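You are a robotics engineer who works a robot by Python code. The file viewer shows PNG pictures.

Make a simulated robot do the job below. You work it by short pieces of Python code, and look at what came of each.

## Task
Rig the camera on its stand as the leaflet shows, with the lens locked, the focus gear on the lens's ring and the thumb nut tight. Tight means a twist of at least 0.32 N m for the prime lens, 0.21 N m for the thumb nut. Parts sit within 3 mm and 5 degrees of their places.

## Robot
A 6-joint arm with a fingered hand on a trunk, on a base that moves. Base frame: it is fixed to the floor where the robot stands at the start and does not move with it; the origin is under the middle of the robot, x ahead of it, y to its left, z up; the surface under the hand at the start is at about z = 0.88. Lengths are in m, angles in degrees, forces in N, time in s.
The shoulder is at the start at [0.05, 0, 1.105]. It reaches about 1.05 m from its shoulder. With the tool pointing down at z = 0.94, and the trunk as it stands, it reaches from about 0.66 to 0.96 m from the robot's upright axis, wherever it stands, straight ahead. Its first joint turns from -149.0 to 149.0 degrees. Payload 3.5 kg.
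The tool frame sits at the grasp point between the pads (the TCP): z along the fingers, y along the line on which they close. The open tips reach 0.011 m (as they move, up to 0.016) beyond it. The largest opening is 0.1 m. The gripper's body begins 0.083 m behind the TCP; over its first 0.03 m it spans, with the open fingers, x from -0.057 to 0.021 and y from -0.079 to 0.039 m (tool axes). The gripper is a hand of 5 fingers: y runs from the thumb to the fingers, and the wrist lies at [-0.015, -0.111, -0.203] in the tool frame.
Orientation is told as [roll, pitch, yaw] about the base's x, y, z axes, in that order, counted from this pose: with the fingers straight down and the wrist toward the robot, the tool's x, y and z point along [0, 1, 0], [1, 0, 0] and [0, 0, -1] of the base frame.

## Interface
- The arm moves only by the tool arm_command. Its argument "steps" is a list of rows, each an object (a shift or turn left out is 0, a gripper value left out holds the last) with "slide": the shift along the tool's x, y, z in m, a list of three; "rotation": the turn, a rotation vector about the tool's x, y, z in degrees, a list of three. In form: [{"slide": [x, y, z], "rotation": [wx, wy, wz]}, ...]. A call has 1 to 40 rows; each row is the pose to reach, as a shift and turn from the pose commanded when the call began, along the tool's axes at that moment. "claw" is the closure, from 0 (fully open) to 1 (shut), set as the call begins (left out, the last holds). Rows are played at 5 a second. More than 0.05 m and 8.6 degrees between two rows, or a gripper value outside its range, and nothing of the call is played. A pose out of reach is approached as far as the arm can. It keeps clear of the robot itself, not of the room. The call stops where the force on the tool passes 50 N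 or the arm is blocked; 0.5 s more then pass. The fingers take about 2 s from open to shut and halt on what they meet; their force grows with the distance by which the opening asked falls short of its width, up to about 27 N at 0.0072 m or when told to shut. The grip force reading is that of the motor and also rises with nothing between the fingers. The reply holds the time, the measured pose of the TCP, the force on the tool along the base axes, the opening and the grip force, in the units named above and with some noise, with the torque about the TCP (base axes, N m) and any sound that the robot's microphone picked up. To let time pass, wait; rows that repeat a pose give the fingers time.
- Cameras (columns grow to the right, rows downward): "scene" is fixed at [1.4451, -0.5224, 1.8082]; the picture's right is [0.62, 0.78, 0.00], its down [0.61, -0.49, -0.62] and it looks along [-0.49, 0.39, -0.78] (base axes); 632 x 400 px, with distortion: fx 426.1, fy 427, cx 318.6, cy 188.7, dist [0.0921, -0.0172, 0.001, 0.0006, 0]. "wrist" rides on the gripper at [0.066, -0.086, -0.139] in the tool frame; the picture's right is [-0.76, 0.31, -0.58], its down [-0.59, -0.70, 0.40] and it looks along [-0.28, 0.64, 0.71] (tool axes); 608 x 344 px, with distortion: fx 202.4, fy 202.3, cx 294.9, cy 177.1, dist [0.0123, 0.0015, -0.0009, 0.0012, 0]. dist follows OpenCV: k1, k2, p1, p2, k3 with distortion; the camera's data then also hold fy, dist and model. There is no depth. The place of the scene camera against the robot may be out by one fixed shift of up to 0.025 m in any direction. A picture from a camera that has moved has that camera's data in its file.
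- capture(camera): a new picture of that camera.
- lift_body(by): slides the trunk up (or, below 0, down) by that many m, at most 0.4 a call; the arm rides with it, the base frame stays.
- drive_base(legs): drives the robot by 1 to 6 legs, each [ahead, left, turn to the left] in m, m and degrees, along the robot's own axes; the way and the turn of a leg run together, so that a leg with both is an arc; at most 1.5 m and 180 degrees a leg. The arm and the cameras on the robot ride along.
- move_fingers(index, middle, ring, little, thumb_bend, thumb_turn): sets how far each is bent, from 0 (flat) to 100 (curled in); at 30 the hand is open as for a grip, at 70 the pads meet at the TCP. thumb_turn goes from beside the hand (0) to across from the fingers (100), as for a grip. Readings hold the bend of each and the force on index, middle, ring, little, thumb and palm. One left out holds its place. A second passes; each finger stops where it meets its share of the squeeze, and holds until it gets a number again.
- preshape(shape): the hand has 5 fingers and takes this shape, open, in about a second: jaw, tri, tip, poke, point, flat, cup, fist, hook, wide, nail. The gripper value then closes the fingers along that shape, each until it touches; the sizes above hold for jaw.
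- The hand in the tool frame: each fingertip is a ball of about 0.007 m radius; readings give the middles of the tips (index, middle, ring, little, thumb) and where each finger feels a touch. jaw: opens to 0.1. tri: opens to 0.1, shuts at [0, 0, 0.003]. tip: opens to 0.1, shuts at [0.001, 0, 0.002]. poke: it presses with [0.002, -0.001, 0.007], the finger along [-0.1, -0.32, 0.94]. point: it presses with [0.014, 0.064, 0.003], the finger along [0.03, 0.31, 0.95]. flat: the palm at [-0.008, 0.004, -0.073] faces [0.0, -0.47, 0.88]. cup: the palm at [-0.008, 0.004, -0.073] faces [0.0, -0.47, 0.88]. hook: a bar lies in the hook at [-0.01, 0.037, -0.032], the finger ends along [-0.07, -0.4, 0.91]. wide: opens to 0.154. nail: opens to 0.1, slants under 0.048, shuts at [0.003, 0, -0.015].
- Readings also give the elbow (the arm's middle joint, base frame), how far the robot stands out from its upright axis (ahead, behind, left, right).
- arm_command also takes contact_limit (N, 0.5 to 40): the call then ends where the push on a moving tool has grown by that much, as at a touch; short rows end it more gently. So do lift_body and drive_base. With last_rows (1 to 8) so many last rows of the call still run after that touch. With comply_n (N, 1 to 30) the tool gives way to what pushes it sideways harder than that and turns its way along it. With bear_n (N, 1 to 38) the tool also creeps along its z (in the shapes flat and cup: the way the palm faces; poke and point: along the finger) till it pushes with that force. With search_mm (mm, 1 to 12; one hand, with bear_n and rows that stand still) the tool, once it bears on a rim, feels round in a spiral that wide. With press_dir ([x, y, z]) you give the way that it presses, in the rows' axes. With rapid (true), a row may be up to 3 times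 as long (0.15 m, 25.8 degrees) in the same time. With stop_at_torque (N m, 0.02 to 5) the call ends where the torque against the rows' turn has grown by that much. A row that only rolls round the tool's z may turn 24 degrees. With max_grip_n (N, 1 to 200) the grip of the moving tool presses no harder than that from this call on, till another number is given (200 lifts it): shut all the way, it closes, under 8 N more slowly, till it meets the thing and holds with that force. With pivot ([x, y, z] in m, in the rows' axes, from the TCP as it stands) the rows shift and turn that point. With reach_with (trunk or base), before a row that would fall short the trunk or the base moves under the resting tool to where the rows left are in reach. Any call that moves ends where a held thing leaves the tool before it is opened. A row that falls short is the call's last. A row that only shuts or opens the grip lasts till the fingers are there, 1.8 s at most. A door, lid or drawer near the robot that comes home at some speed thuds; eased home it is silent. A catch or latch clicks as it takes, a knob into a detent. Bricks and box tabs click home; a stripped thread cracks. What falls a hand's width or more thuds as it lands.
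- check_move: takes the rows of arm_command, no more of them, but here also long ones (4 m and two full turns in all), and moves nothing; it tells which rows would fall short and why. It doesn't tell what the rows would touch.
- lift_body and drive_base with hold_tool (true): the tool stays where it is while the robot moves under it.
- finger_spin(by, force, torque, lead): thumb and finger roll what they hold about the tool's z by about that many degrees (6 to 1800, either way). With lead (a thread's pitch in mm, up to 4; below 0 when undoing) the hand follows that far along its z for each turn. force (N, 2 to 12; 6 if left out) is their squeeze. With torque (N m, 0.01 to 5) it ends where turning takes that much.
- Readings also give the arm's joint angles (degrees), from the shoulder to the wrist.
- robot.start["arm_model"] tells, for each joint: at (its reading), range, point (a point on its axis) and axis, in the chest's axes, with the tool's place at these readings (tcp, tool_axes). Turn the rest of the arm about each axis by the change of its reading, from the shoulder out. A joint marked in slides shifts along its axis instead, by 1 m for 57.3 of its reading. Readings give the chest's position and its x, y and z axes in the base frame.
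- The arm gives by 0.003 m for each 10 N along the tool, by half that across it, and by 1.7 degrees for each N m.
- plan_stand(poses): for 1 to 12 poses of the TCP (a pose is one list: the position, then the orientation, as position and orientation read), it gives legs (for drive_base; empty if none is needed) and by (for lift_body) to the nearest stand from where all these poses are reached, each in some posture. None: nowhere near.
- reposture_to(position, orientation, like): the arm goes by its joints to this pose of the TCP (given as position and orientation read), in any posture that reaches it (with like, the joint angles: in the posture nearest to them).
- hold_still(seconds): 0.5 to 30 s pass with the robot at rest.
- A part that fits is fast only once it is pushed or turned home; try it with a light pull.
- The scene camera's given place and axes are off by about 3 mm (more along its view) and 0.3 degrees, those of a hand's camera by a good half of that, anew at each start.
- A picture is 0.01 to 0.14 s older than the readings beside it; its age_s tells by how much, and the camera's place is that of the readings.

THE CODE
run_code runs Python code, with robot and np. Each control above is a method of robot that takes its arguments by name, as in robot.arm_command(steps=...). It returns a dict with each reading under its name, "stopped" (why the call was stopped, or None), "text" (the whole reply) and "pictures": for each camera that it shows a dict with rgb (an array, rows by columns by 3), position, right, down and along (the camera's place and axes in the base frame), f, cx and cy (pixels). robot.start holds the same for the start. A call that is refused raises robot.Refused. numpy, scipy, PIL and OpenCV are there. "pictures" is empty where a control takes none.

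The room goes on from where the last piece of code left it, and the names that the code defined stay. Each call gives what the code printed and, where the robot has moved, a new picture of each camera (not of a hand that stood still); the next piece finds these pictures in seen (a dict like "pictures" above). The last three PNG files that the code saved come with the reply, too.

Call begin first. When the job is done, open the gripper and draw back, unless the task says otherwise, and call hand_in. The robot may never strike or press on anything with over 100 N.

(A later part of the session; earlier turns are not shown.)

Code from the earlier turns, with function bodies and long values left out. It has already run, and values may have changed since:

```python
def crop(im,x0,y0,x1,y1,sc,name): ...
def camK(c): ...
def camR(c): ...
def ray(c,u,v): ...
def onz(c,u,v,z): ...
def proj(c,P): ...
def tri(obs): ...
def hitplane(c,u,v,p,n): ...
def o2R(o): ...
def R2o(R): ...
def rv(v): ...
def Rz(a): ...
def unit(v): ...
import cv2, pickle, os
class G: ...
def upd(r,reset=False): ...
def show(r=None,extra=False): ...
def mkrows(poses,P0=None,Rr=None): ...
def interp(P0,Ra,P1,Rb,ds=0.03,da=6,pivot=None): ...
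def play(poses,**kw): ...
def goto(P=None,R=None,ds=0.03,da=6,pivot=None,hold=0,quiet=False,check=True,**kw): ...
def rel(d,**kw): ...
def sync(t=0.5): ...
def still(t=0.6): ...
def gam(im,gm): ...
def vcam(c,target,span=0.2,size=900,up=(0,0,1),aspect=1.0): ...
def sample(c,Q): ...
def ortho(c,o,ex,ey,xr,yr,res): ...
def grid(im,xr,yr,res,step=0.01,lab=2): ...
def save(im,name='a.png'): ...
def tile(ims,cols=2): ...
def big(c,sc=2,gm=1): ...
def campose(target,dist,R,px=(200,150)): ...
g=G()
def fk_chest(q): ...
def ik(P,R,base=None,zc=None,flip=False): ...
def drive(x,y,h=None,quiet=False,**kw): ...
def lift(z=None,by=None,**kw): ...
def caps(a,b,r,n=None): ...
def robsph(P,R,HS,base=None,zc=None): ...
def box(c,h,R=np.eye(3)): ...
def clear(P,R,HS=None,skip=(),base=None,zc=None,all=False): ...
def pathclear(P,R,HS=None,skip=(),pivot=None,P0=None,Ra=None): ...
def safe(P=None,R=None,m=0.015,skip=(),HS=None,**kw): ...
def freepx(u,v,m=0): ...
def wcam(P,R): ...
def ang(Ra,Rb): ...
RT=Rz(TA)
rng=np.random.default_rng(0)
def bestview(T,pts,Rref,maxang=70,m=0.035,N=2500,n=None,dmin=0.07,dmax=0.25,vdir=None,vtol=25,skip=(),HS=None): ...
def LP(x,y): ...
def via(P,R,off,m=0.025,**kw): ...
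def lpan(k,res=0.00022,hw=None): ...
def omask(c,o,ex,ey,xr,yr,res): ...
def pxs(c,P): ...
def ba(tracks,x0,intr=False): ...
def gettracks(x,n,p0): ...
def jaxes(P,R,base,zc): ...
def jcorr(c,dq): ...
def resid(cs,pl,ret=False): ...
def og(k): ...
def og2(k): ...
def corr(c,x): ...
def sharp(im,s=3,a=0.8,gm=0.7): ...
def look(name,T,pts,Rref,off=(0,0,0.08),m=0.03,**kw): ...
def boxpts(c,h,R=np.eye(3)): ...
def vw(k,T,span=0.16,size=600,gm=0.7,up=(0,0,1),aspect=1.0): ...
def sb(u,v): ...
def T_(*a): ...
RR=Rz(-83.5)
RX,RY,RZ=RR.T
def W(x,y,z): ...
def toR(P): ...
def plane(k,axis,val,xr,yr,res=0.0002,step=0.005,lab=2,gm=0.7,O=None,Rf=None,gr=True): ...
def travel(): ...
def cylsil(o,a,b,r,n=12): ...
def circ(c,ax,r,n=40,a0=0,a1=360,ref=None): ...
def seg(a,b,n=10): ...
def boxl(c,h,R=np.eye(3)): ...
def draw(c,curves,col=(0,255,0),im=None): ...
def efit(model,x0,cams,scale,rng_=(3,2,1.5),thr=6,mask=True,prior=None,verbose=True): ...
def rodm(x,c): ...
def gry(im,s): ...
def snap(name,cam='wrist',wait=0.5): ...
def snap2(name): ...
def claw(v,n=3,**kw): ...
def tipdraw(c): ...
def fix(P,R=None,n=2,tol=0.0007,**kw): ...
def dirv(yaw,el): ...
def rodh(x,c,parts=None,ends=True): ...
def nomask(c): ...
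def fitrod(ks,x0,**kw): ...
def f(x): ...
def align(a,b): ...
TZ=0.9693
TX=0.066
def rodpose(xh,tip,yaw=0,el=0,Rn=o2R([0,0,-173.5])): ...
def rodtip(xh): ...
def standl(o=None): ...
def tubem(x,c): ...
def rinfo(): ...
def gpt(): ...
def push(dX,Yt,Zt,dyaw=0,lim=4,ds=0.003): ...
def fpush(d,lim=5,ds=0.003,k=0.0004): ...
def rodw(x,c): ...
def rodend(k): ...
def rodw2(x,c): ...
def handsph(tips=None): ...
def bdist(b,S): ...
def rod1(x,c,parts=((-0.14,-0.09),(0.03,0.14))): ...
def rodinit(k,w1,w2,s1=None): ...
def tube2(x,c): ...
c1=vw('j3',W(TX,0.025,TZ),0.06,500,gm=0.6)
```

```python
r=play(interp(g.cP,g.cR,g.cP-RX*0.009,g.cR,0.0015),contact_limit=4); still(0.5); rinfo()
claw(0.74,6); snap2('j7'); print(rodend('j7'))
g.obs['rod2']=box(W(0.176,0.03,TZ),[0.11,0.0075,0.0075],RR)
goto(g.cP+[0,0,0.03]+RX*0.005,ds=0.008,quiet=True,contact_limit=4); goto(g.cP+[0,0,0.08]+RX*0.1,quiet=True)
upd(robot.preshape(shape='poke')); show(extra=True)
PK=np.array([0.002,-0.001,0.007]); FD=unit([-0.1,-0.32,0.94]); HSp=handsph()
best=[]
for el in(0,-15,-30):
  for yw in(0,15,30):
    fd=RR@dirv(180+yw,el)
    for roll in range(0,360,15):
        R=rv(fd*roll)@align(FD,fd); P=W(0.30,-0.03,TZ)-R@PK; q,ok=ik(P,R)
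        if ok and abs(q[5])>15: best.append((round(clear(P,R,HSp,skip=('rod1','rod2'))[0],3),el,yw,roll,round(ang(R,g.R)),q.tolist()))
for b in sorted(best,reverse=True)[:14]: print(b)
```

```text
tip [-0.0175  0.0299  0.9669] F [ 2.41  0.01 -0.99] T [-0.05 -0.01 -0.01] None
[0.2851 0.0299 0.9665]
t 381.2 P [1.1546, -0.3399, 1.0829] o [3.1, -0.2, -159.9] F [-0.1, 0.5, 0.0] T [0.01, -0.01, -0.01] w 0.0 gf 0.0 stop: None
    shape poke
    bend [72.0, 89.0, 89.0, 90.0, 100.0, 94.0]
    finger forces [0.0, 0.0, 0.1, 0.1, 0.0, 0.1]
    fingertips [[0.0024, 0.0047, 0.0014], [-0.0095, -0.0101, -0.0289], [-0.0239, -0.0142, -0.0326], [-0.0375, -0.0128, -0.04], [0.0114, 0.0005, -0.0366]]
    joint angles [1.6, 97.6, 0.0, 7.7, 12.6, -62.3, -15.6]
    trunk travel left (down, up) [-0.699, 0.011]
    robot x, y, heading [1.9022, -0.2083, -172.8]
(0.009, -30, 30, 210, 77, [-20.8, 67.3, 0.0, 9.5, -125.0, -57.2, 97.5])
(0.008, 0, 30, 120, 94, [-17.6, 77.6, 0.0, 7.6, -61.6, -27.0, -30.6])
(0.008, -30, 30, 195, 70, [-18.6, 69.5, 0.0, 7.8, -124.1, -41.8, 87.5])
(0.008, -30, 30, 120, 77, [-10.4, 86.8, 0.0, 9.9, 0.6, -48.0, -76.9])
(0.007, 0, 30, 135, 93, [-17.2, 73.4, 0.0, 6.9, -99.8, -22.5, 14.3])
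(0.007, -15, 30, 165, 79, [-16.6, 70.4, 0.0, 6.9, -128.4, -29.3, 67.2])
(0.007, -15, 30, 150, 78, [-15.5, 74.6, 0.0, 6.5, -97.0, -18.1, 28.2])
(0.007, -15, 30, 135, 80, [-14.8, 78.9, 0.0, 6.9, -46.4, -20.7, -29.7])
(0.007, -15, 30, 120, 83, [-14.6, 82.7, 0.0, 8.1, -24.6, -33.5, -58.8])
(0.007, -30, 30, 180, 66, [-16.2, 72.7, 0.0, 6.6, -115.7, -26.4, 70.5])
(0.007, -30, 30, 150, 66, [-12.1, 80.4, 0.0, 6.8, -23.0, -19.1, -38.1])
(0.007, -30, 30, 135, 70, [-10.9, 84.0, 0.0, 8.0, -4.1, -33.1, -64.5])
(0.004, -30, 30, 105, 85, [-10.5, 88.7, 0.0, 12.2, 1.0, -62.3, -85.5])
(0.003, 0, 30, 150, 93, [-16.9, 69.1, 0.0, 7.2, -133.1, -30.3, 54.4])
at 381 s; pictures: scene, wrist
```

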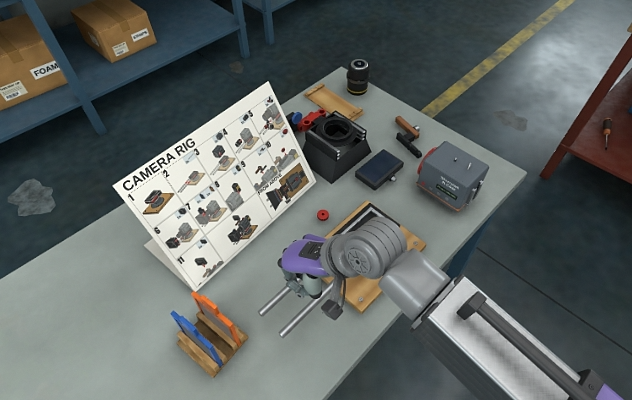

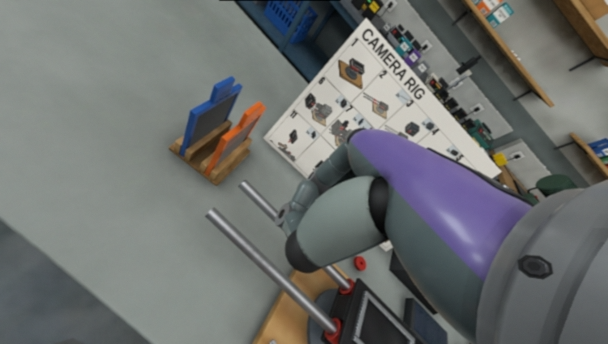

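```python
HSp=np.vstack([handsph(),[[x,0.018,-0.02,0.011] for x in(-0.009,-0.026,-0.042)]])
TIPI=np.array([0.0024,0.0047,0.0014]); far=np.linalg.norm(HSp[:,:3]-TIPI,axis=1)>0.016
best=[]
for it in range(1500):
    R=rv(rng.normal(size=3)*30)@o2R([0,0,-173.5]); a=np.degrees(np.arccos((R@FD)@-RX))
    if a>55 or ang(R,g.R)>65: continue
    P=W(0.286+0.007,-0.03,0.968)-R@TIPI; q,ok=ik(P,R)
    if not ok or abs(q[5])<15: continue
    d=min(clear(P+RX*0.008,R,HSp,skip=('rod1','rod2'))[0],clear(P,R,HSp[far])[0]*3)
    best.append((round(d,3),round(a),R2o(R).round().tolist(),q.tolist()))
best.sort(reverse=True)
for b in best[:5]: print(b)
```

```text
(0.007, 51, [-37.0, -45.0, -168.0], [-19.4, 71.8, 0.0, 8.3, -106.2, -46.2, 88.5])
(0.001, 54, [-29.0, -2.0, -126.0], [-6.5, 85.3, 0.0, 8.8, 9.9, -38.7, -54.5])
(0.001, 54, [-32.0, -37.0, -176.0], [-19.9, 75.5, 0.0, 8.7, -88.9, -47.8, 74.2])
(0.001, 52, [-32.0, -4.0, -131.0], [-8.1, 84.2, 0.0, 8.1, 0.4, -33.2, -44.0])
(0.0, 53, [-32.0, -8.0, -136.0], [-8.8, 83.4, 0.0, 7.8, -5.1, -29.8, -34.4])
at 381 s; pictures: none, as the robot has not moved
```

```python
best=[]
for it in range(2500):
    R=rv(rng.normal(size=3)*28)@o2R([0,0,-150]); a=np.degrees(np.arccos((R@FD)@-RX))
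    if a>72 or ang(R,g.R)>75: continue
    P=W(0.286+0.007,-0.03,0.968)-R@TIPI; q,ok=ik(P,R)
    if not ok or abs(q[5])<15: continue
    d=min(clear(P+RX*0.008,R,HSp,skip=('rod1','rod2'))[0],clear(P,R,HSp[far])[0]*2.5)
    best.append((round(d,3),round(a),R2o(R).round().tolist(),q.tolist()))
best.sort(reverse=True)
for b in best[:6]: print(b)
```

```text
(0.01, 72, [-11.0, -38.0, -180.0], [-15.1, 75.8, 0.0, 6.7, -86.0, -30.1, 84.8])
(0.01, 68, [-22.0, -49.0, -164.0], [-13.4, 70.7, 0.0, 6.3, -126.1, -28.0, 116.0])
(0.01, 60, [-33.0, -38.0, -154.0], [-13.3, 73.6, 0.0, 6.1, -108.4, -21.7, 87.2])
(0.009, 70, [-7.0, -38.0, 159.0], [-20.0, 76.7, 0.0, 9.0, -81.9, -52.2, 89.7])
(0.009, 64, [-20.0, -44.0, -178.0], [-17.3, 73.6, 0.0, 7.3, -99.2, -38.0, 93.0])
(0.009, 60, [-32.0, -38.0, -156.0], [-13.5, 74.0, 0.0, 6.2, -104.4, -22.0, 84.1])
at 381 s; pictures: none, as the robot has not moved
```

```python
Rp=o2R([-30,-8,-135]); 
for y in(0.03,-0.03): print(clear(W(0.30,y,0.968)-Rp@TIPI,Rp,HSp,all=True))
P=W(0.305,0.03,0.968)-Rp@TIPI
safe(P+[0,0,0.08]+RY*0.02,Rp,HS=HSp,quiet=True); safe(P,Rp,HS=HSp,m=0.005,quiet=True,contact_limit=3); fix(P,Rp)
r=goto(g.cP-RX*0.018,ds=0.002,contact_limit=4); still(0.5); print(toR(g.P+g.R@TIPI),RR.T@g.r['mean force'],g.r.get('touch'))
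r=goto(g.cP-RX*0.008,ds=0.001,contact_limit=11); still(0.5); print(toR(g.P+g.R@TIPI),RR.T@g.r['mean force'],g.r.get('touch'),g.r['fingertips'][0])
snap2('j8')
```

```text
{'rod2': 0.006, 'rod1': 0.033, 'filt': 0.051, 'table': 0.08}
{'filt': 0.001, 'rod2': 0.004, 'rod1': 0.006, 'filt2': 0.032}
t 390.4 P [1.1634, -0.3989, 0.9686] o [-29.7, -7.6, -135.4] F [0.7, -1.8, -0.4] T [0.02, 0.0, -0.05] w 0.0 gf 0.0 stop: stopped in row 9: the force on the tool changed by as much as was asked; the commanded pose now lies on the row's line, as far along as the tool got
   > touch: [[-0.0008, -0.0012, 0.0015], -, -, -, -]
   > joints allow a turn about the tool's z of: [10.0, -150.0]
   > stopped in row 9: the force on the tool changed by as much as was asked; the commanded pose now lies on the row's line, as far along as the tool got
[0.2906 0.0305 0.9669] [ 2.949   0.1773 -0.72  ] [[-0.0011, -0.0019, 0.0014], None, None, None, None]
t 393.1 P [1.1617, -0.3982, 0.9702] o [-29.4, -7.8, -135.2] F [-0.9, -7.7, 0.2] T [-0.02, -0.04, -0.01] w 0.0 gf 0.1 stop: stopped in row 8: the force on the tool changed by as much as was asked; the commanded pose now lies on the row's line, as far along as the tool got
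   > touch: [[0.0019, -0.0044, 0.0005], -, -, -, -]
   > joints allow a turn about the tool's z of: [10.0, -150.0]
   > stopped in row 8: the force on the tool changed by as much as was asked; the commanded pose now lies on the row's line, as far along as the tool got
[0.2905 0.0293 0.9672] [ 9.5544 -2.4473 -2.36  ] [[-0.0008, -0.0018, 0.0029], None, None, None, None] [0.0039, -0.0014, -0.0014]
at 394 s; pictures: scene, wrist
```

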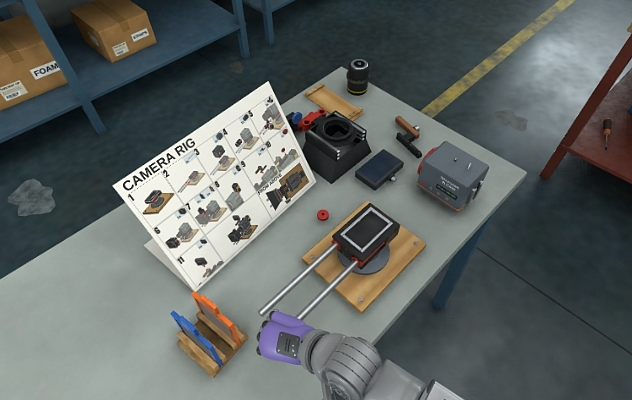

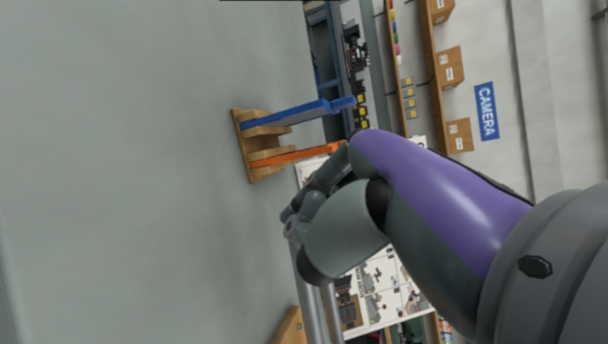

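```python
goto(g.cP+RX*0.02,ds=0.004,quiet=True); goto(g.cP+[0,0,0.12]+RY*0.02,quiet=True)
upd(robot.preshape(shape='jaw'))
safe([1.15,-0.3,1.15],o2R([0,10,-173.5]),quiet=True); snap2('k0')
travel(); drive(1.85,0.15,-173.5)
CC=np.array([1.085,0.2,0.95]); g.obs['cam']=box([1.085,0.2,0.95],[0.085,0.065,0.085],RT)
pts=boxpts(CC,[0.075,0.055,0.06],RT)
look('c1',CC,pts,o2R([0,25,-173]),vdir=[0,0,-1],vtol=10,maxang=40,dmax=0.3,m=0.04)
look('c2',CC,pts,o2R([0,-10,-173]),vdir=RT@[-1,0.3,-0.5],vtol=12,maxang=45,dmax=0.3,m=0.04)
look('c3',CC,pts,o2R([0,-10,-130]),vdir=RT@[-0.2,-1,-0.5],vtol=15,maxang=45,dmax=0.3,m=0.04)
save(tile([vw(k,CC,0.22,600,up=(0,1,0) if k=='c1' else (0,0,1))['rgb'] for k in('c1','c2','c3','S') if k in g.snaps]))
```

```text
t 405.9 P [1.2935, 0.0927, 1.2479] o [-0.4, 24.8, -173.9] F [-0.4, 0.7, 0.2] T [-0.04, 0.03, -0.02] w 0.098 gf 0.2 stop: None
   base [1.8547, 0.1584, -173.2] [0.642, 0.347, 0.31, 0.317]
c1 1.15 [1.0953 0.2993 1.0599] [-24.4, 27.3, 143.6] [13.5, 96.0, 0.0, 15.4, -22.8, -94.8, 14.3]
c2 no view
c3 1.04 [1.0159 0.3453 1.012 ] [6.7, -25.7, -135.5] [34.3, 85.6, 0.0, 16.6, 63.4, -77.5, -81.8]
at 417 s; pictures: scene, wrist, a.png
```

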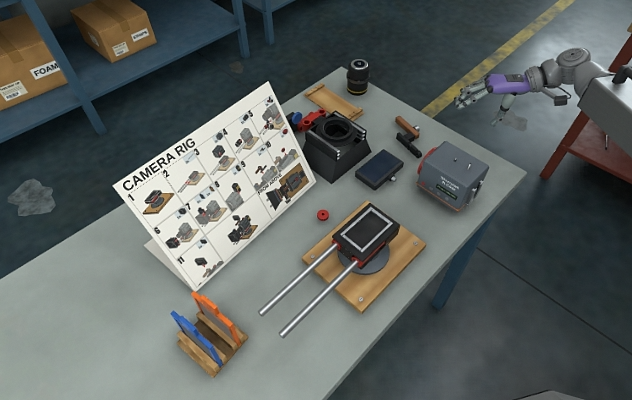

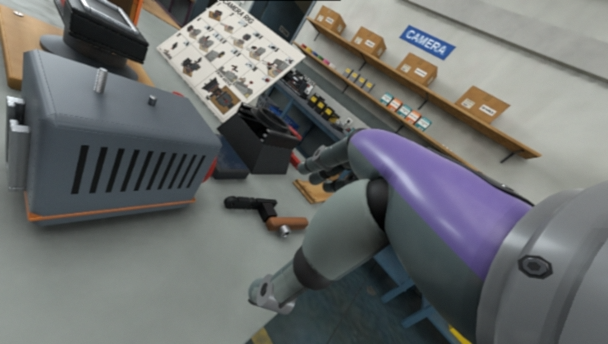

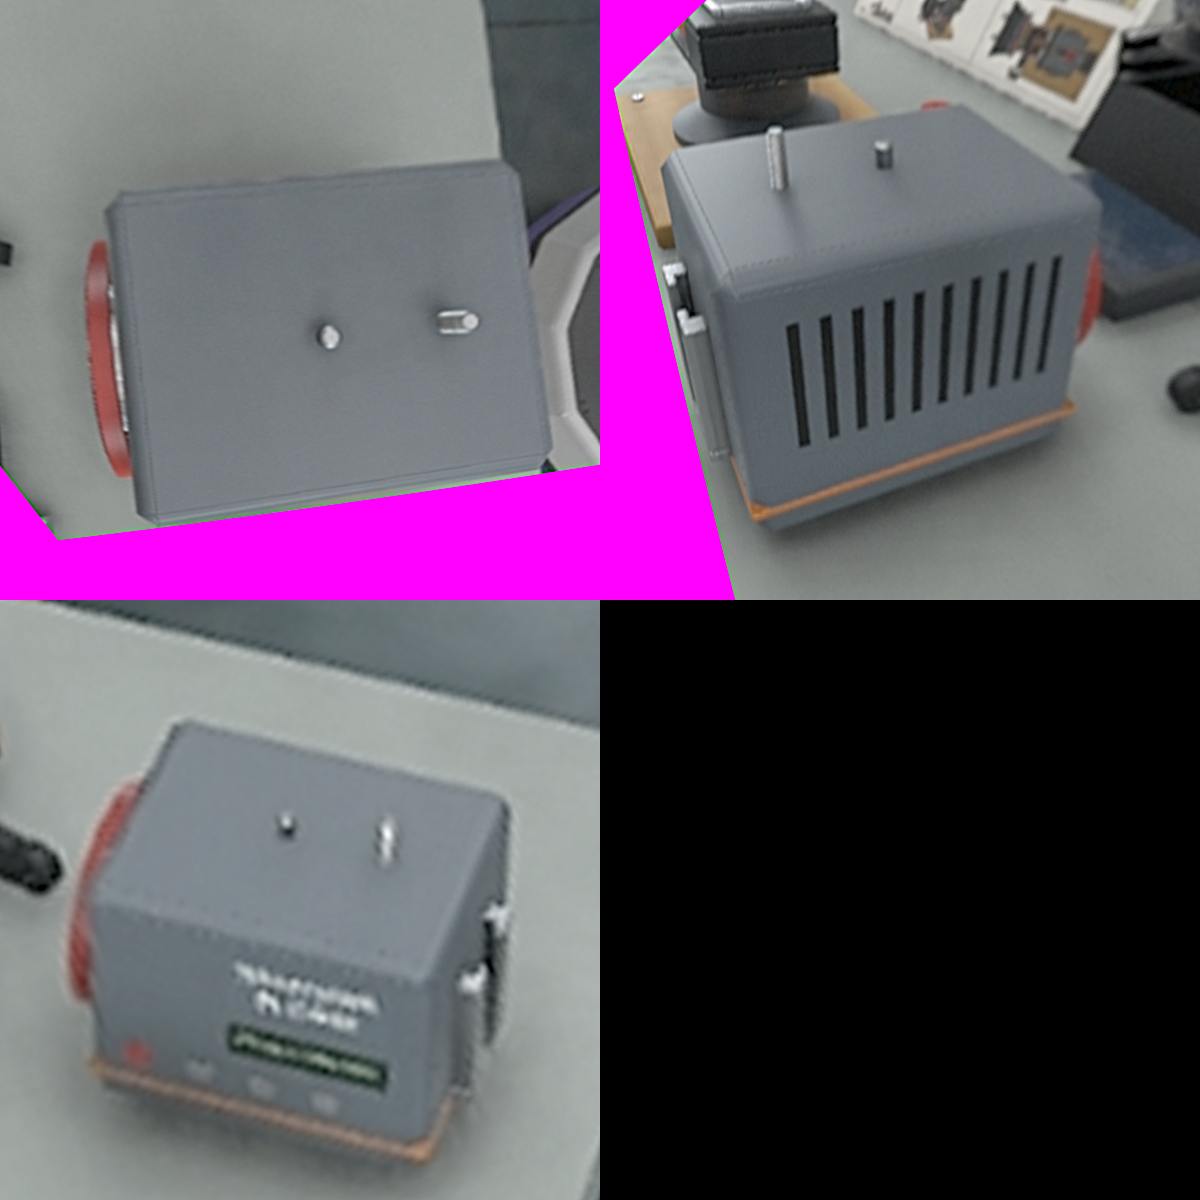

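```python
pin=T_(('c1',330,337),('c3',283,146),('S',287,220)); stud=T_(('c1',470,321),('c3',175,131),('S',387,221))
T_(('c1',442,322),('c3',180,186),('S',386,260))
T_(('c3',155,517),('c3',155,517.1)) if 0 else None
print(np.linalg.norm((pin-stud)[:2]),np.degrees(np.arctan2(*(pin-stud)[1::-1])))
look('c4',CC+[0,0,-0.04],boxpts(CC+[0,0,-0.045],[0.07,0.05,0.025],RT),g.R,vdir=RT@[0,-1,-0.0],vtol=6,maxang=75,dmax=0.35,m=0.035,off=(0,0.03,0.05))
save(tile([vw('c4',CC,0.2,700)['rgb']],1))
```

```text
[1.0863 0.1865 1.0043] [array([2.6, 1.6]), array([1.6, 1.3]), array([-0.5, -1. ])]
[1.1227 0.191  1.0157] [array([1.5, 1.5]), array([0.6, 1.6]), array([-0.4, -1.3])]
[1.1226 0.1909 0.9965] [array([3.2, 1.7]), array([1.8, 2.1]), array([-0.9, -1.3])]
0.03674624751164245 -173.00788877465615
c4 no view
Traceback (most recent call last):
  File "code70", line 7, in <module>
    save(tile([vw('c4',CC,0.2,700)['rgb']],1))
               ~~^^^^^^^^^^^^^^^^^
KeyError: 'c4'
at 417 s; pictures: none, as the robot has not moved
```

```python
CO=np.array([1.0903,0.187,0]); CR=Rz(-173.5)
save(tile([plane('c1','z',0.9915,(-0.085,0.085),(-0.06,0.06),0.00025,O=CO,Rf=CR),plane('c3','y',-0.05,(-0.085,0.085),(0.875,1.005),0.00025,O=CO,Rf=CR)],2))
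```

```text
at 417 s; pictures: a.png
```

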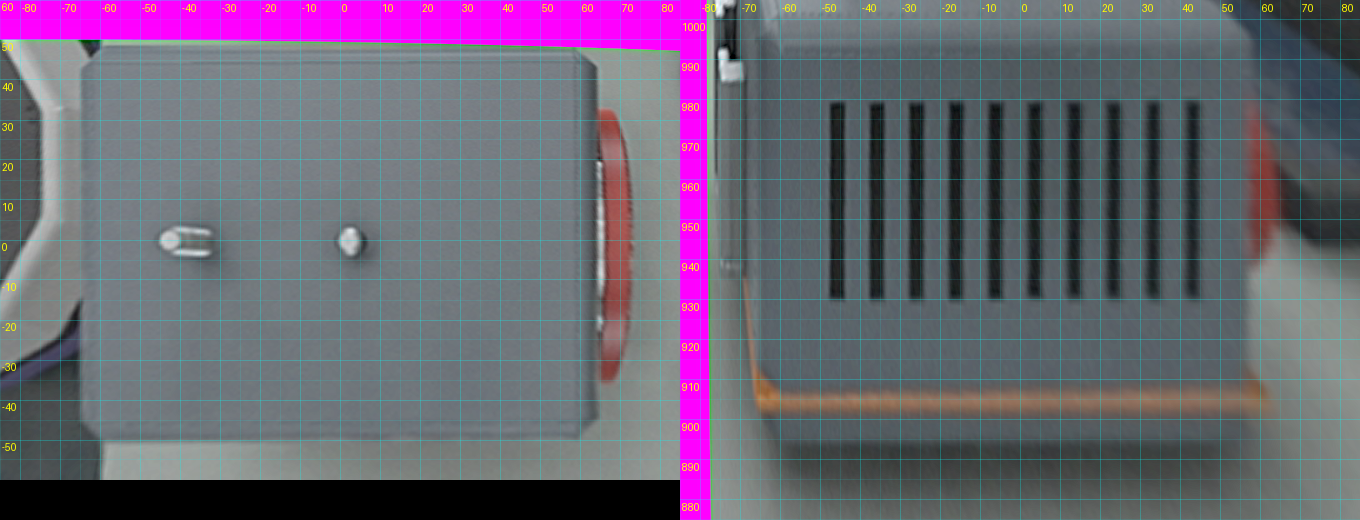

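```python
CO=CO+CR@[-0.0005,-0.0003,0]
g.obs['cam']=box(CO+[0,0,0.938],[0.075,0.05,0.0585],CR); g.obs['stud']=box(CO+CR@[-0.015,0,1.006],[0.022,0.004,0.01],CR)
safe(g.cP+[0,0.02,0.12],quiet=True)
Rg=Rz(-90)@o2R([0,0,-173.5]); print(R2o(Rg))
safe([1.15,0.25,1.18],o2R([0,10,-173.5]),quiet=True)
upd(robot.preshape(shape='wide')); show(extra=True)
claw(0.2,4); print(g.r['gripper_width'],g.r['fingertips'])
GC=CO+[0,0,0.976]+Rg@[0.008,0,0]
print(ik(GC,Rg),clear(GC,Rg,all=True))
safe(GC+[0,0,0.10],Rg,quiet=True); safe(GC+[0,0,0.04],Rg,m=0.005,quiet=True); fix(GC+[0,0,0.04],Rg); snap2('c5')
def caml(O,R): # O: centre on the table plane level of the foot's underside z0
    return boxl(O+R@[0,0,0.0245+0.046],[0.065,0.05,0.046],R)+[circ(O+R@[0.004,0,0.1243],R[:,2],0.003),circ(O+R@[-0.0325,0,0.1357],R[:,2],0.003)]
save(tile([draw(vw(k,CO+[0,0,0.98],0.26,600),caml(CO+[0,0,0.88],CR)) for k in('c5','c5s')]))
```

```text
[ 0.   0.  96.5]
t 421.9 P [1.1508, 0.2517, 1.182] o [0.1, 10.0, -173.5] F [-0.3, 0.4, 0.3] T [0.0, -0.02, -0.04] w 0.1527 gf 0.1 stop: None
    shape wide
    bend [11.0, 15.0, 11.0, 0.0, 0.0, 100.0]
    finger forces [0.0, 0.1, 0.0, 0.0, 0.0, 0.0]
    fingertips [[0.0064, 0.0816, -0.0204], [-0.0106, 0.0809, -0.0131], [-0.0275, 0.0833, -0.0178], [-0.0458, 0.0729, -0.0385], [-0.0005, -0.0843, -0.0126]]
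    joint angles [19.0, 108.5, 0.0, 8.3, 8.4, -82.7, -17.8]
    trunk travel left (down, up) [-0.699, 0.011]
    robot x, y, heading [1.8547, 0.1581, -173.2]
0.1228 [[0.0055, 0.0675, -0.0067], [-0.0118, 0.0693, -0.0034], [-0.0275, 0.0689, -0.0065], [-0.0436, 0.065, -0.0289], [-0.0003, -0.0699, -0.0031]]
(array([  0.7,  88. ,   0. ,  12.6, -37.1, -88.2,  90.8]), True) {'cam': 0.002, 'stud': 0.027, 'table': 0.09, 'mon': 0.125}
at 430 s; pictures: scene, wrist, a.png
```

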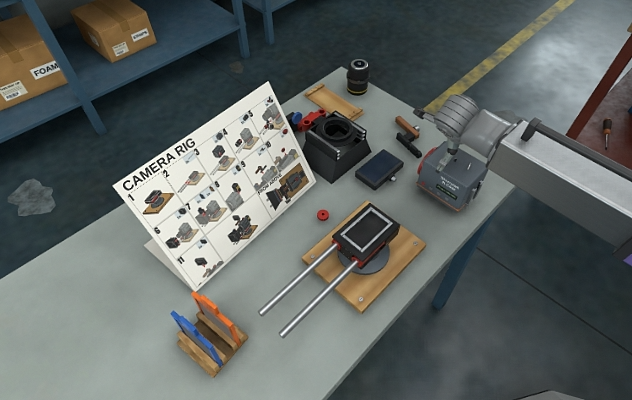

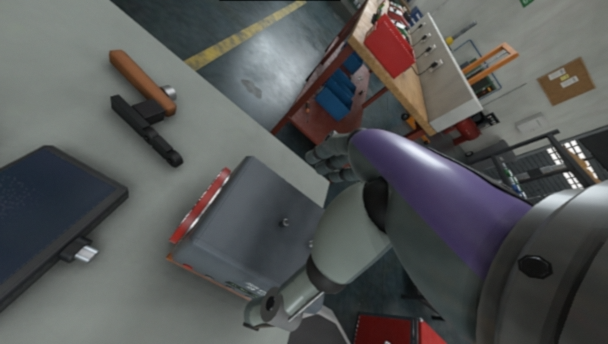

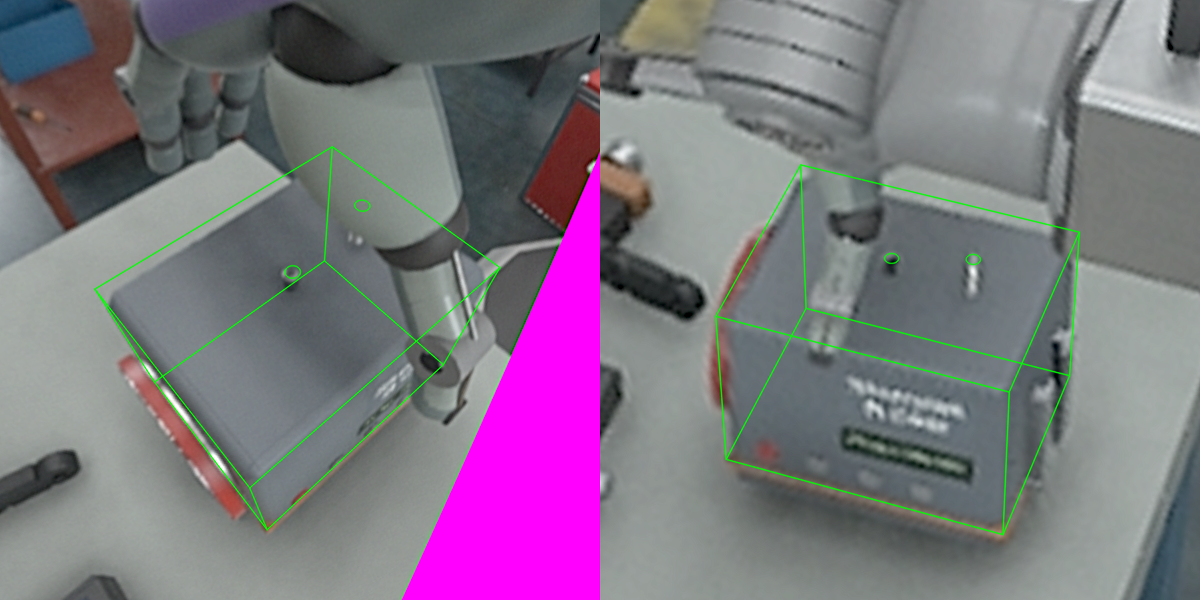

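```python
r=goto(g.cP+[0,0,-0.04],ds=0.005,contact_limit=4,hold=1); print(g.P-GC)
claw(1.0,8,max_grip_n=200); show(); print(g.r['finger forces'],g.r['fingertips'])
snap2('c6')
goto(g.cP+[0,0,0.015],ds=0.003,hold=3); print(g.r['finger forces'])
snap2('c7'); show()
```

```text
t 431.9 P [1.0816, 0.1871, 0.9778] o [0.3, 0.1, 96.4] F [-0.2, -0.2, -0.2] T [0.0, 0.01, 0.0] w 0.123 gf 0.1 stop: None
   > joints allow a turn about the tool's z of: [50.0, -210.0]
[-0.0012  0.0007  0.0018]
t 435.3 P [1.0805, 0.1852, 0.9793] o [0.2, 0.4, 97.0] F [0.46, 0.35, 1.65] T [-0.16, -0.08, 0.11] w 0.1024 gf 26.9 stop: None
   > touch: [[0.0074, 0.0501, -0.02], [-0.0111, 0.0503, 0.0047], [-0.0277, 0.0498, -0.0202], [-0.0436, 0.0496, -0.0197], [0.0, -0.0504, 0.0029]]
   > joints allow a turn about the tool's z of: [50.0, -210.0]
[13.8, 11.4, 2.7, 3.6, 31.5, 0.0] [[0.0062, 0.058, -0.0036], [-0.0111, 0.0544, 0.004], [-0.0275, 0.0603, -0.0018], [-0.0437, 0.0544, -0.0208], [-0.0002, -0.0548, 0.0032]]
t 437.9 P [1.0836, 0.1878, 0.9999] o [0.3, -0.4, 96.7] F [0.09, -0.35, -2.33] T [0.13, 0.06, 0.09] w 0.1027 gf 26.5 stop: None
   > touch: [[0.0055, 0.0513, 0.0019], [-0.0107, 0.0519, 0.0028], [-0.0284, 0.0506, 0.0025], -, [-0.0017, -0.0482, 0.0034]]
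   > joints allow a turn about the tool's z of: [50.0, -210.0]
[7.7, 13.3, 3.2, 0.0, 21.5, 0.0]
t 438.4 P [1.0836, 0.1876, 1.0] o [0.3, -0.4, 96.7] F [0.83, -0.5, 4.23] T [0.18, 0.06, 0.03] w 0.1029 gf 26.5 stop: None
   > touch: [[0.0065, 0.0529, 0.0036], [-0.0109, 0.051, 0.0035], [-0.0282, 0.0508, 0.0027], -, [-0.0008, -0.0483, 0.0036]]
at 438 s; pictures: scene, wrist
```

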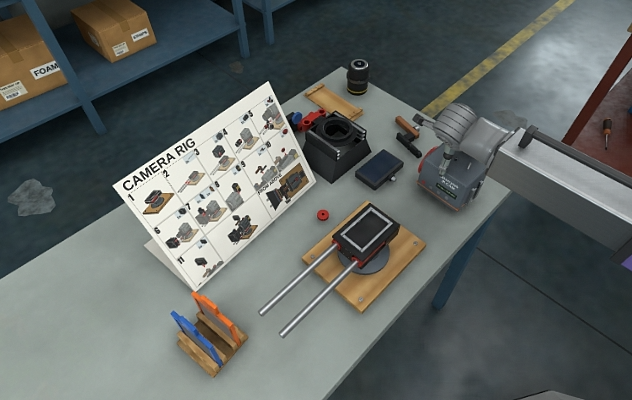

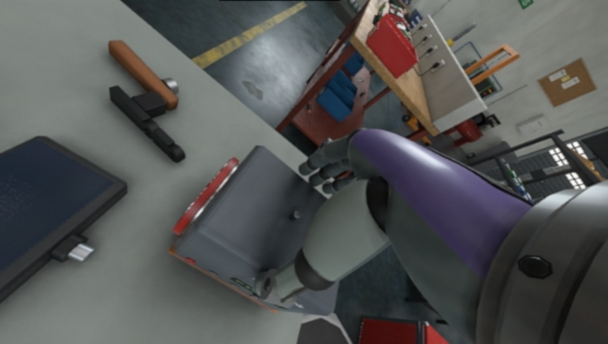

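```python
save(tile([draw(vw(k,CO+[0,0,0.96],0.24,500),caml(CO+[0,0,0.88],CR)) for k in('c6','c6s','c7','c7s')]))
```

```text
at 438 s; pictures: a.png
```

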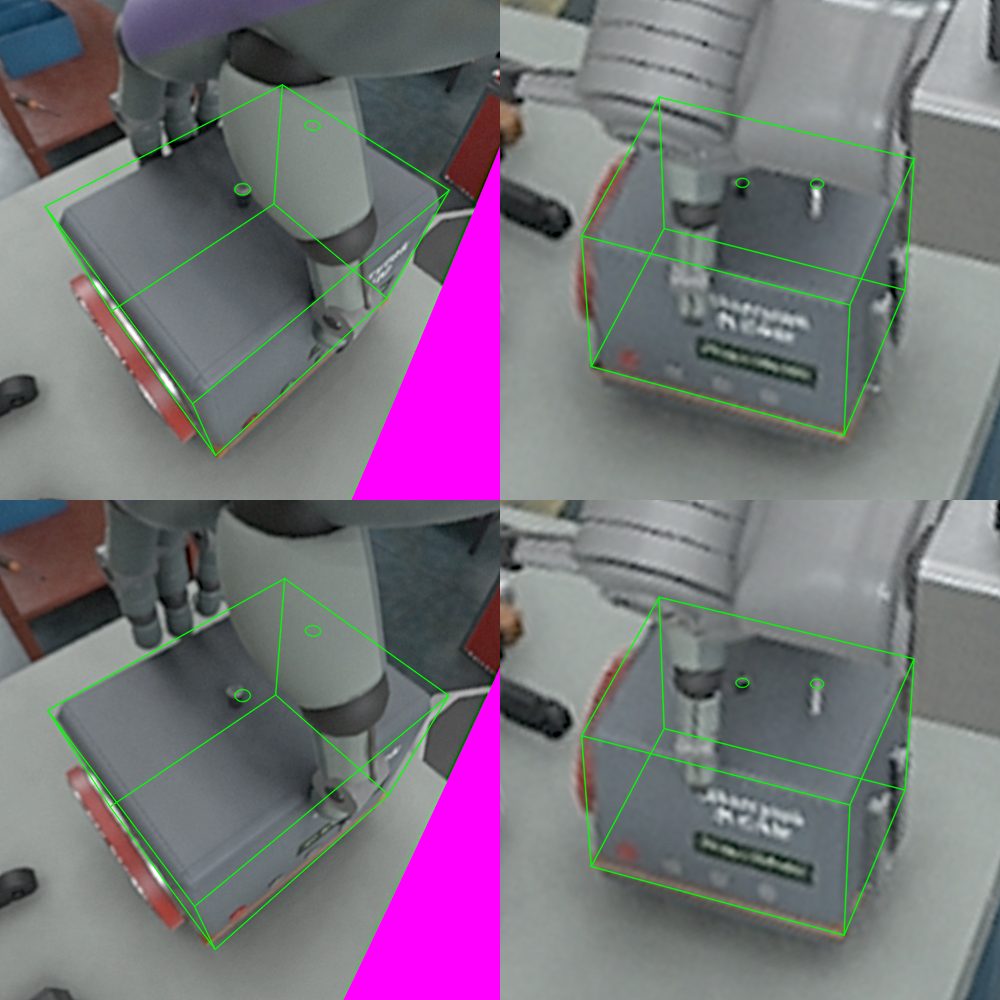

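```python
claw(0.2,5); sync()
CO=CO+np.array([-0.0015,0.002,0]); GC=CO+[0,0,0.982]+Rg@[0.004,0,0]
goto(GC+[0,0,0.015],Rg,quiet=True,hold=1); goto(GC,ds=0.004,contact_limit=4,quiet=True,hold=2); print(g.P-GC)
claw(1.0,8); show(); print(g.r['finger forces'],g.r['fingertips'])
for i in range(7):
    r=goto(g.cP+[0,0,0.0012],quiet=True,hold=2,check=False); print(g.P,r['mean force'],r['torque'],r['finger forces'],[t and t[2] for t in r['touch']])
snap2('c8')
```

```text
[-0.0006 -0.0007 -0.0068]
t 446.7 P [1.0853, 0.1884, 0.9766] o [0.0, 1.0, 96.7] F [0.38, 0.97, 1.33] T [-0.27, -0.04, 0.21] w 0.1033 gf 26.7 stop: None
   > touch: [[0.0069, 0.0509, -0.023], [-0.011, 0.0507, 0.0031], [-0.0284, 0.0499, -0.023], [-0.0439, 0.0494, -0.0232], [-0.0005, -0.0488, -0.0215]]
   > joints allow a turn about the tool's z of: [50.0, -210.0]
[15.2, 12.0, 4.2, 2.7, 34.7, 0.0] [[0.0059, 0.0595, -0.0041], [-0.0109, 0.0559, 0.0029], [-0.0277, 0.0614, -0.0021], [-0.0438, 0.0555, -0.0208], [0.0005, -0.0542, 0.0038]]
[1.0853 0.1883 0.9767] [1.12, -0.44, 0.13] [-0.27, -0.01, 0.18] [15.3, 12.3, 4.2, 2.7, 34.7, 0.0] [-0.0227, 0.0031, -0.0227, -0.0226, -0.0208]
[1.085  0.1884 0.9768] [3.86, -2.01, -1.98] [-0.25, 0.07, 0.11] [14.7, 12.1, 4.1, 3.6, 35.4, 0.0] [-0.023, 0.0027, -0.0228, -0.0232, -0.0205]
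[1.085  0.1884 0.9768] [2.94, -1.92, -2.32] [-0.23, 0.04, 0.1] [14.3, 12.3, 4.2, 3.8, 35.6, 0.1] [-0.0232, 0.0022, -0.0233, -0.0236, -0.0207]
[1.0852 0.1877 0.9753] [3.1, 0.36, -6.45] [-0.2, 0.04, 0.1] [13.5, 12.8, 4.2, 3.8, 33.7, 0.0] [-0.0227, 0.0032, -0.0229, -0.0234, -0.0216]
[1.0839 0.1874 0.978 ] [1.55, -0.89, -10.25] [-0.15, 0.05, 0.04] [13.3, 12.5, 4.1, 3.5, 33.6, 0.0] [-0.0223, 0.003, -0.0221, -0.0223, -0.0196]
[1.0847 0.1903 0.9773] [-0.21, 0.33, -13.87] [-0.06, 0.01, 0.02] [13.2, 12.7, 4.1, 3.8, 33.3, 0.0] [-0.0225, 0.0043, -0.0221, -0.0218, -0.0202]
[1.0862 0.1878 0.9772] [0.27, 0.02, -13.65] [-0.02, 0.02, 0.04] [13.2, 11.8, 4.7, 5.4, 34.5, 0.0] [-0.0217, 0.0035, -0.022, -0.0219, -0.0201]
at 452 s; pictures: scene, wrist
```

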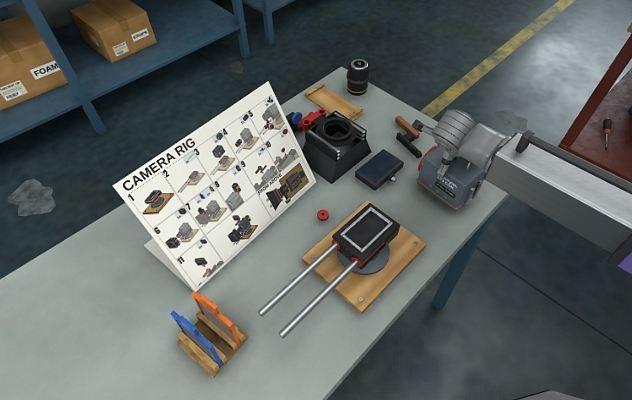

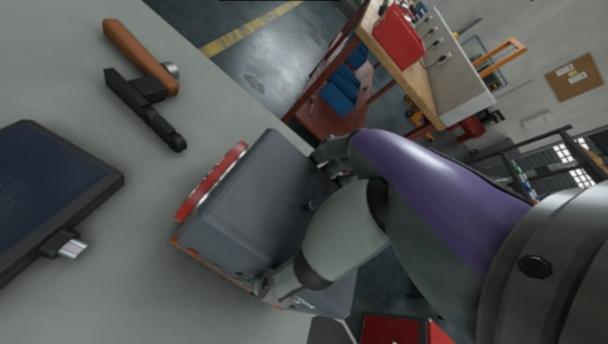

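```python
def st2(r=None): r=r or g.r; print(r['t'],g.P,r.get('mean force',r['contact_force']),r['torque'],r['finger forces'],[t and t[2] for t in (r.get('touch') or [])])
for i in range(4):
    goto(g.cP+[0,0,0.0012],quiet=True,hold=2,check=False); st2()
for i in range(4): still(2); st2()
```

```text
453.3 [1.0849 0.1889 0.9785] [0.14, 0.15, -14.0] [0.0, 0.02, 0.0] [12.8, 12.9, 2.5, 5.2, 33.1, 0.1] [-0.0218, 0.0049, -0.0212, -0.0225, -0.0195]
454.2 [1.0845 0.1887 0.9816] [-0.01, 0.35, -14.31] [-0.07, 0.03, 0.01] [12.9, 12.9, 2.3, 5.6, 33.3, 0.1] [-0.0221, 0.0039, -0.0211, -0.0226, 0.0042]
454.9 [1.0842 0.1896 0.9822] [-0.27, 0.29, -13.86] [-0.02, -0.01, 0.03] [12.9, 12.8, 3.6, 5.2, 34.0, 0.0] [-0.0216, 0.0046, -0.0219, -0.0217, 0.0036]
455.6 [1.0853 0.1881 0.9843] [0.26, 0.1, -13.93] [-0.04, 0.02, 0.0] [13.0, 12.9, 3.6, 5.2, 34.1, 0.0] [-0.0216, 0.004, -0.0222, -0.0217, 0.0038]
457.6 [1.0854 0.1881 0.9842] [-0.01, -0.14, -14.06] [0.0, -0.03, -0.03] [12.3, 12.6, 5.2, 5.6, 34.9, 0.0] [-0.0218, 0.004, -0.0204, -0.0209, -0.0198]
459.6 [1.0853 0.1881 0.9843] [0.01, -0.11, -14.4] [0.02, -0.03, -0.02] [11.7, 12.9, 6.2, 6.0, 36.2, 0.0] [-0.0226, 0.0031, -0.0206, -0.0212, -0.0199]
461.6 [1.0853 0.1881 0.9842] [0.19, 0.05, -14.02] [0.02, -0.03, 0.0] [11.6, 12.9, 6.3, 6.3, 36.6, 0.0] [-0.0214, 0.0029, -0.021, -0.021, -0.0186]
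463.6 [1.0854 0.1881 0.9842] [-0.07, -0.13, -13.99] [-0.01, 0.02, -0.01] [10.6, 13.8, 6.6, 6.1, 36.2, 0.0] [-0.0217, 0.0039, -0.0212, -0.0209, -0.0187]
at 464 s; pictures: scene, wrist
```

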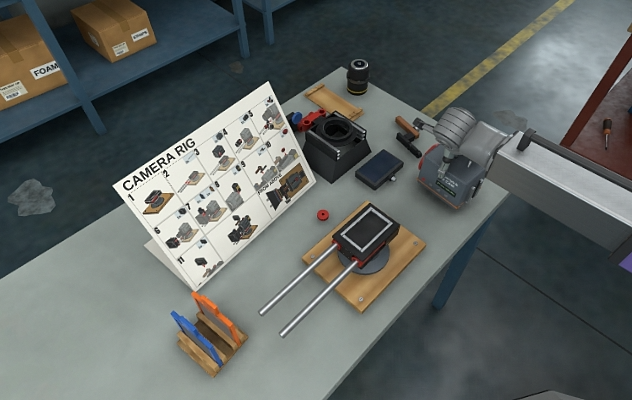

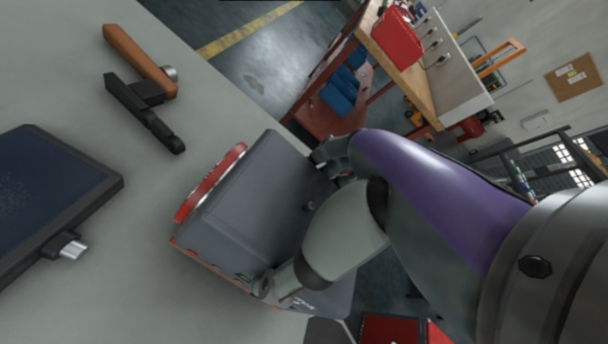

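```python
def relmove(a,b,box_=(185,135,300,280)):
    """pixel shift of a few patches between two wrist pictures"""
    out=[]
    A=cv2.cvtColor(a['rgb'],cv2.COLOR_RGB2GRAY).astype(np.float32);B=cv2.cvtColor(b['rgb'],cv2.COLOR_RGB2GRAY).astype(np.float32)
    p0=np.array(g.feat,np.float32)[:,None]
    p1,s_,_=cv2.calcOpticalFlowPyrLK(A.astype(np.uint8),B.astype(np.uint8),p0,None,winSize=(13,13),maxLevel=2)
    return (p1-p0)[:,0].round(2).tolist()
g.feat=[(308,207),(232,157),(186,212),(243,277)]
snap('d0',wait=0); still(8); snap('d1',wait=0); print('rest 8s',relmove(g.snaps['d0'],g.snaps['d1'])); st2()
goto(g.cP+[0,0,0.010],ds=0.001,quiet=True,hold=1); snap('d2'); print('up 1mm/row',relmove(g.snaps['d1'],g.snaps['d2'])); st2()
goto(g.cP+[0,0,-0.010],ds=0.001,quiet=True,hold=1); snap('d3'); print('down',relmove(g.snaps['d2'],g.snaps['d3'])); st2()
```

```text
rest 8s [[-0.44999998807907104, 0.07999999821186066], [-0.5, 0.5799999833106995], [0.07999999821186066, -0.25999999046325684], [-0.3499999940395355, 0.1599999964237213]]
471.6 [1.0854 0.1881 0.9842] [0.01, -0.06, -14.01] [-0.04, 0.02, 0.01] [9.7, 13.8, 6.1, 6.2, 35.1, 0.1] [-0.0208, 0.0041, -0.0211, -0.0209, 0.0042]
up 1mm/row [[-8.100000381469727, 21.8700008392334], [0.25999999046325684, -0.5199999809265137], [0.25999999046325684, -0.6100000143051147], [-0.5899999737739563, -0.3700000047683716]]
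474.4 [1.0831 0.1884 0.9979] [-0.58, -0.16, -13.84] [-0.01, 0.05, -0.02] [9.4, 13.4, 6.2, 5.4, 34.0, 0.0] [-0.0209, 0.0037, -0.0208, -0.0201, 0.003]
down [[0.029999999329447746, 0.18000000715255737], [0.2800000011920929, 0.2800000011920929], [-0.33000001311302185, 0.3100000023841858], [0.27000001072883606, 0.4000000059604645]]
477.3 [1.084  0.1882 0.9876] [-0.27, 0.14, -14.2] [0.01, 0.03, 0.04] [9.1, 13.7, 6.3, 6.3, 35.1, 0.1] [-0.0203, 0.0038, -0.02, -0.02, 0.0033]
at 477 s; pictures: scene, wrist
```

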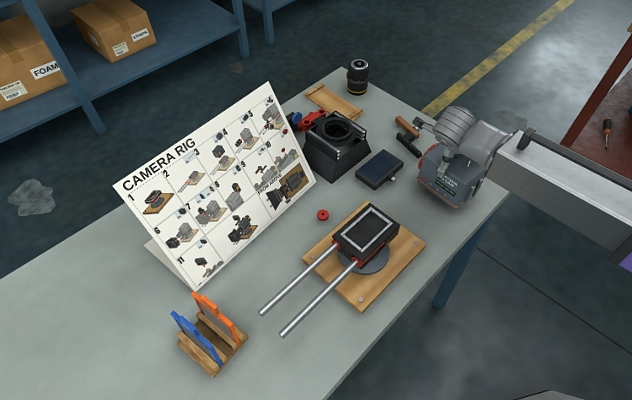

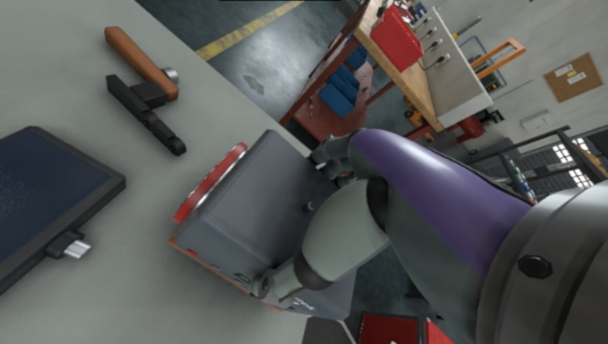

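```python
for i in range(12):
    goto(g.cP+[0,0,-0.002],ds=0.001,quiet=True,hold=2,check=False)
    if g.r['mean force'][2]>-3: break
st2()
claw(0.24,5); st2(); print(g.cP-g.P)
claw(1.0,8,max_grip_n=10); st2(); print(g.r['finger_force'])
for i in range(9):
    r=goto(g.cP+[0,0,0.001],quiet=True,hold=2,check=False); st2()
```

```text
484.0 [1.0848 0.1883 0.9772] [-1.8, 1.68, -1.96] [-0.13, -0.07, -0.04] [10.4, 14.3, 4.2, 7.0, 34.0, 0.0] [-0.0203, 0.0039, -0.0212, -0.0206, 0.0024]
487.0 [1.085  0.1882 0.9777] [-0.02, 0.24, -1.59] [0.01, 0.03, -0.06] [0.1, 0.0, 0.0, 0.1, 0.1, 0.0] []
[0.0003 0.0007 0.0035]
490.1 [1.0854 0.1893 0.9788] [-0.21, 2.5, 1.41] [-0.05, -0.06, 0.03] [3.5, 4.5, 2.8, 0.0, 7.9, 0.0] [-0.0206, 0.0033, -0.0197, None, 0.0027]
9.9
490.8 [1.0854 0.1893 0.9784] [-0.87, 3.57, 8.26] [0.01, -0.07, 0.05] [3.6, 4.4, 4.1, 0.1, 8.4, 0.0] [-0.0203, 0.0028, -0.0202, None, 0.0037]
491.5 [1.0854 0.1893 0.9784] [-0.9, 3.76, 6.72] [-0.01, -0.11, 0.04] [3.5, 4.4, 4.2, 0.0, 8.2, 0.1] [-0.0205, 0.003, -0.0201, None, 0.0029]
492.2 [1.0854 0.1892 0.9786] [-0.42, 3.98, 4.56] [-0.04, -0.06, 0.04] [3.4, 4.4, 4.1, 0.1, 8.1, 0.0] [-0.0202, 0.0027, -0.0194, None, 0.0031]
493.1 [1.0854 0.1893 0.9785] [-0.27, 3.92, 4.66] [-0.08, -0.03, 0.0] [2.9, 4.6, 4.1, 0.0, 8.0, 0.0] [-0.0196, 0.0042, -0.0204, None, 0.0033]
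494.1 [1.0856 0.189  0.9787] [-2.05, 2.8, 1.65] [-0.1, -0.01, 0.0] [2.9, 5.1, 2.9, 0.1, 8.4, 0.0] [-0.0192, 0.0031, -0.0198, None, 0.0033]
494.8 [1.0859 0.1888 0.9788] [-2.88, 2.74, 0.43] [-0.07, -0.03, 0.04] [3.0, 5.2, 2.8, 0.0, 8.0, 0.0] [-0.0196, 0.0042, -0.0199, None, 0.0028]
495.5 [1.0851 0.1876 0.9793] [-1.97, 2.86, -2.55] [-0.01, -0.01, 0.01] [2.8, 5.3, 2.6, 0.0, 8.1, 0.1] [-0.0201, 0.0037, -0.0191, None, 0.0019]
496.2 [1.0851 0.1877 0.9795] [-1.72, 2.26, -3.53] [-0.03, 0.01, -0.02] [2.6, 5.3, 2.2, 0.1, 7.9, 0.0] [-0.0198, 0.0035, -0.019, None, 0.0015]
496.9 [1.0849 0.1881 0.9797] [-0.81, 1.59, -4.68] [-0.06, 0.02, 0.1] [2.1, 5.1, 2.0, 0.1, 7.7, 0.1] [-0.0188, 0.0042, -0.0192, None, 0.0038]
at 497 s; pictures: scene, wrist
```

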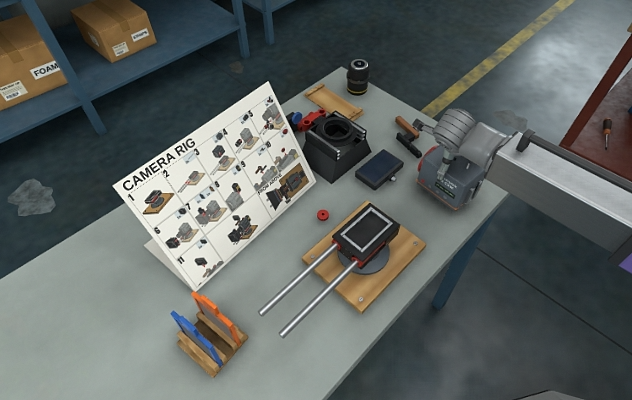

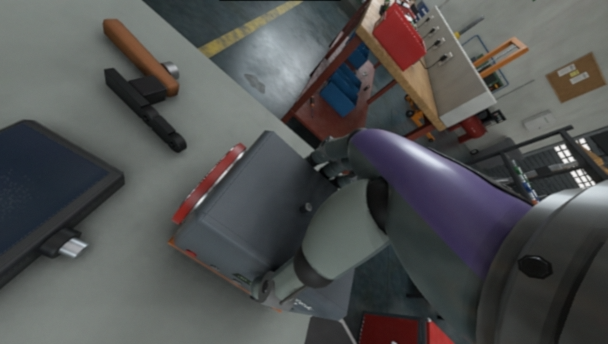

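```python
print(g.cP-g.P)
for i in range(8):
    r=goto(g.cP+[0,0,0.001],quiet=True,hold=2,check=False); st2()
```

```text
[0.0004 0.0008 0.0105]
497.6 [1.0854 0.1873 0.981 ] [-1.46, 1.54, -5.67] [-0.1, 0.03, 0.07] [1.8, 5.2, 1.8, 0.1, 7.5, 0.0] [-0.0184, 0.0033, -0.0181, None, 0.0024]
498.3 [1.0843 0.1886 0.9828] [-0.28, 1.41, -5.65] [-0.07, 0.08, 0.02] [1.4, 5.3, 1.5, 0.0, 7.2, 0.0] [-0.0159, 0.005, -0.0154, None, 0.0022]
499.0 [1.0845 0.1884 0.9829] [-0.44, 1.48, -6.0] [-0.04, 0.03, 0.04] [1.0, 5.7, 1.6, 0.0, 7.3, 0.0] [-0.0159, 0.0039, -0.016, None, 0.0028]
499.7 [1.086  0.1883 0.985 ] [-0.93, 1.63, -6.28] [-0.01, -0.02, 0.04] [0.6, 6.8, 1.5, 0.0, 7.5, 0.0] [-0.0137, 0.0025, -0.0138, None, 0.0013]
500.4 [1.0863 0.1871 0.9865] [0.63, 1.8, -5.1] [-0.02, 0.03, -0.02] [0.7, 6.2, 1.7, 0.0, 7.2, 0.0] [-0.0128, 0.0041, -0.0133, None, 0.0034]
501.1 [1.0853 0.1881 0.9875] [0.77, 1.87, -6.06] [-0.01, 0.04, 0.07] [0.5, 6.6, 2.1, 0.0, 7.2, 0.0] [-0.0119, 0.003, -0.0126, None, 0.0028]
501.8 [1.0856 0.1882 0.9884] [-0.2, 1.83, -5.71] [0.01, 0.02, 0.11] [1.1, 5.8, 2.1, 0.1, 7.4, 0.0] [-0.0098, 0.0023, -0.0103, None, 0.0026]
502.5 [1.0858 0.1886 0.9882] [0.35, 2.57, -5.17] [0.0, 0.04, 0.06] [2.6, 5.5, 1.8, 0.0, 7.6, 0.0] [-0.01, 0.0035, -0.01, None, 0.0038]
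at 503 s; pictures: scene, wrist
```

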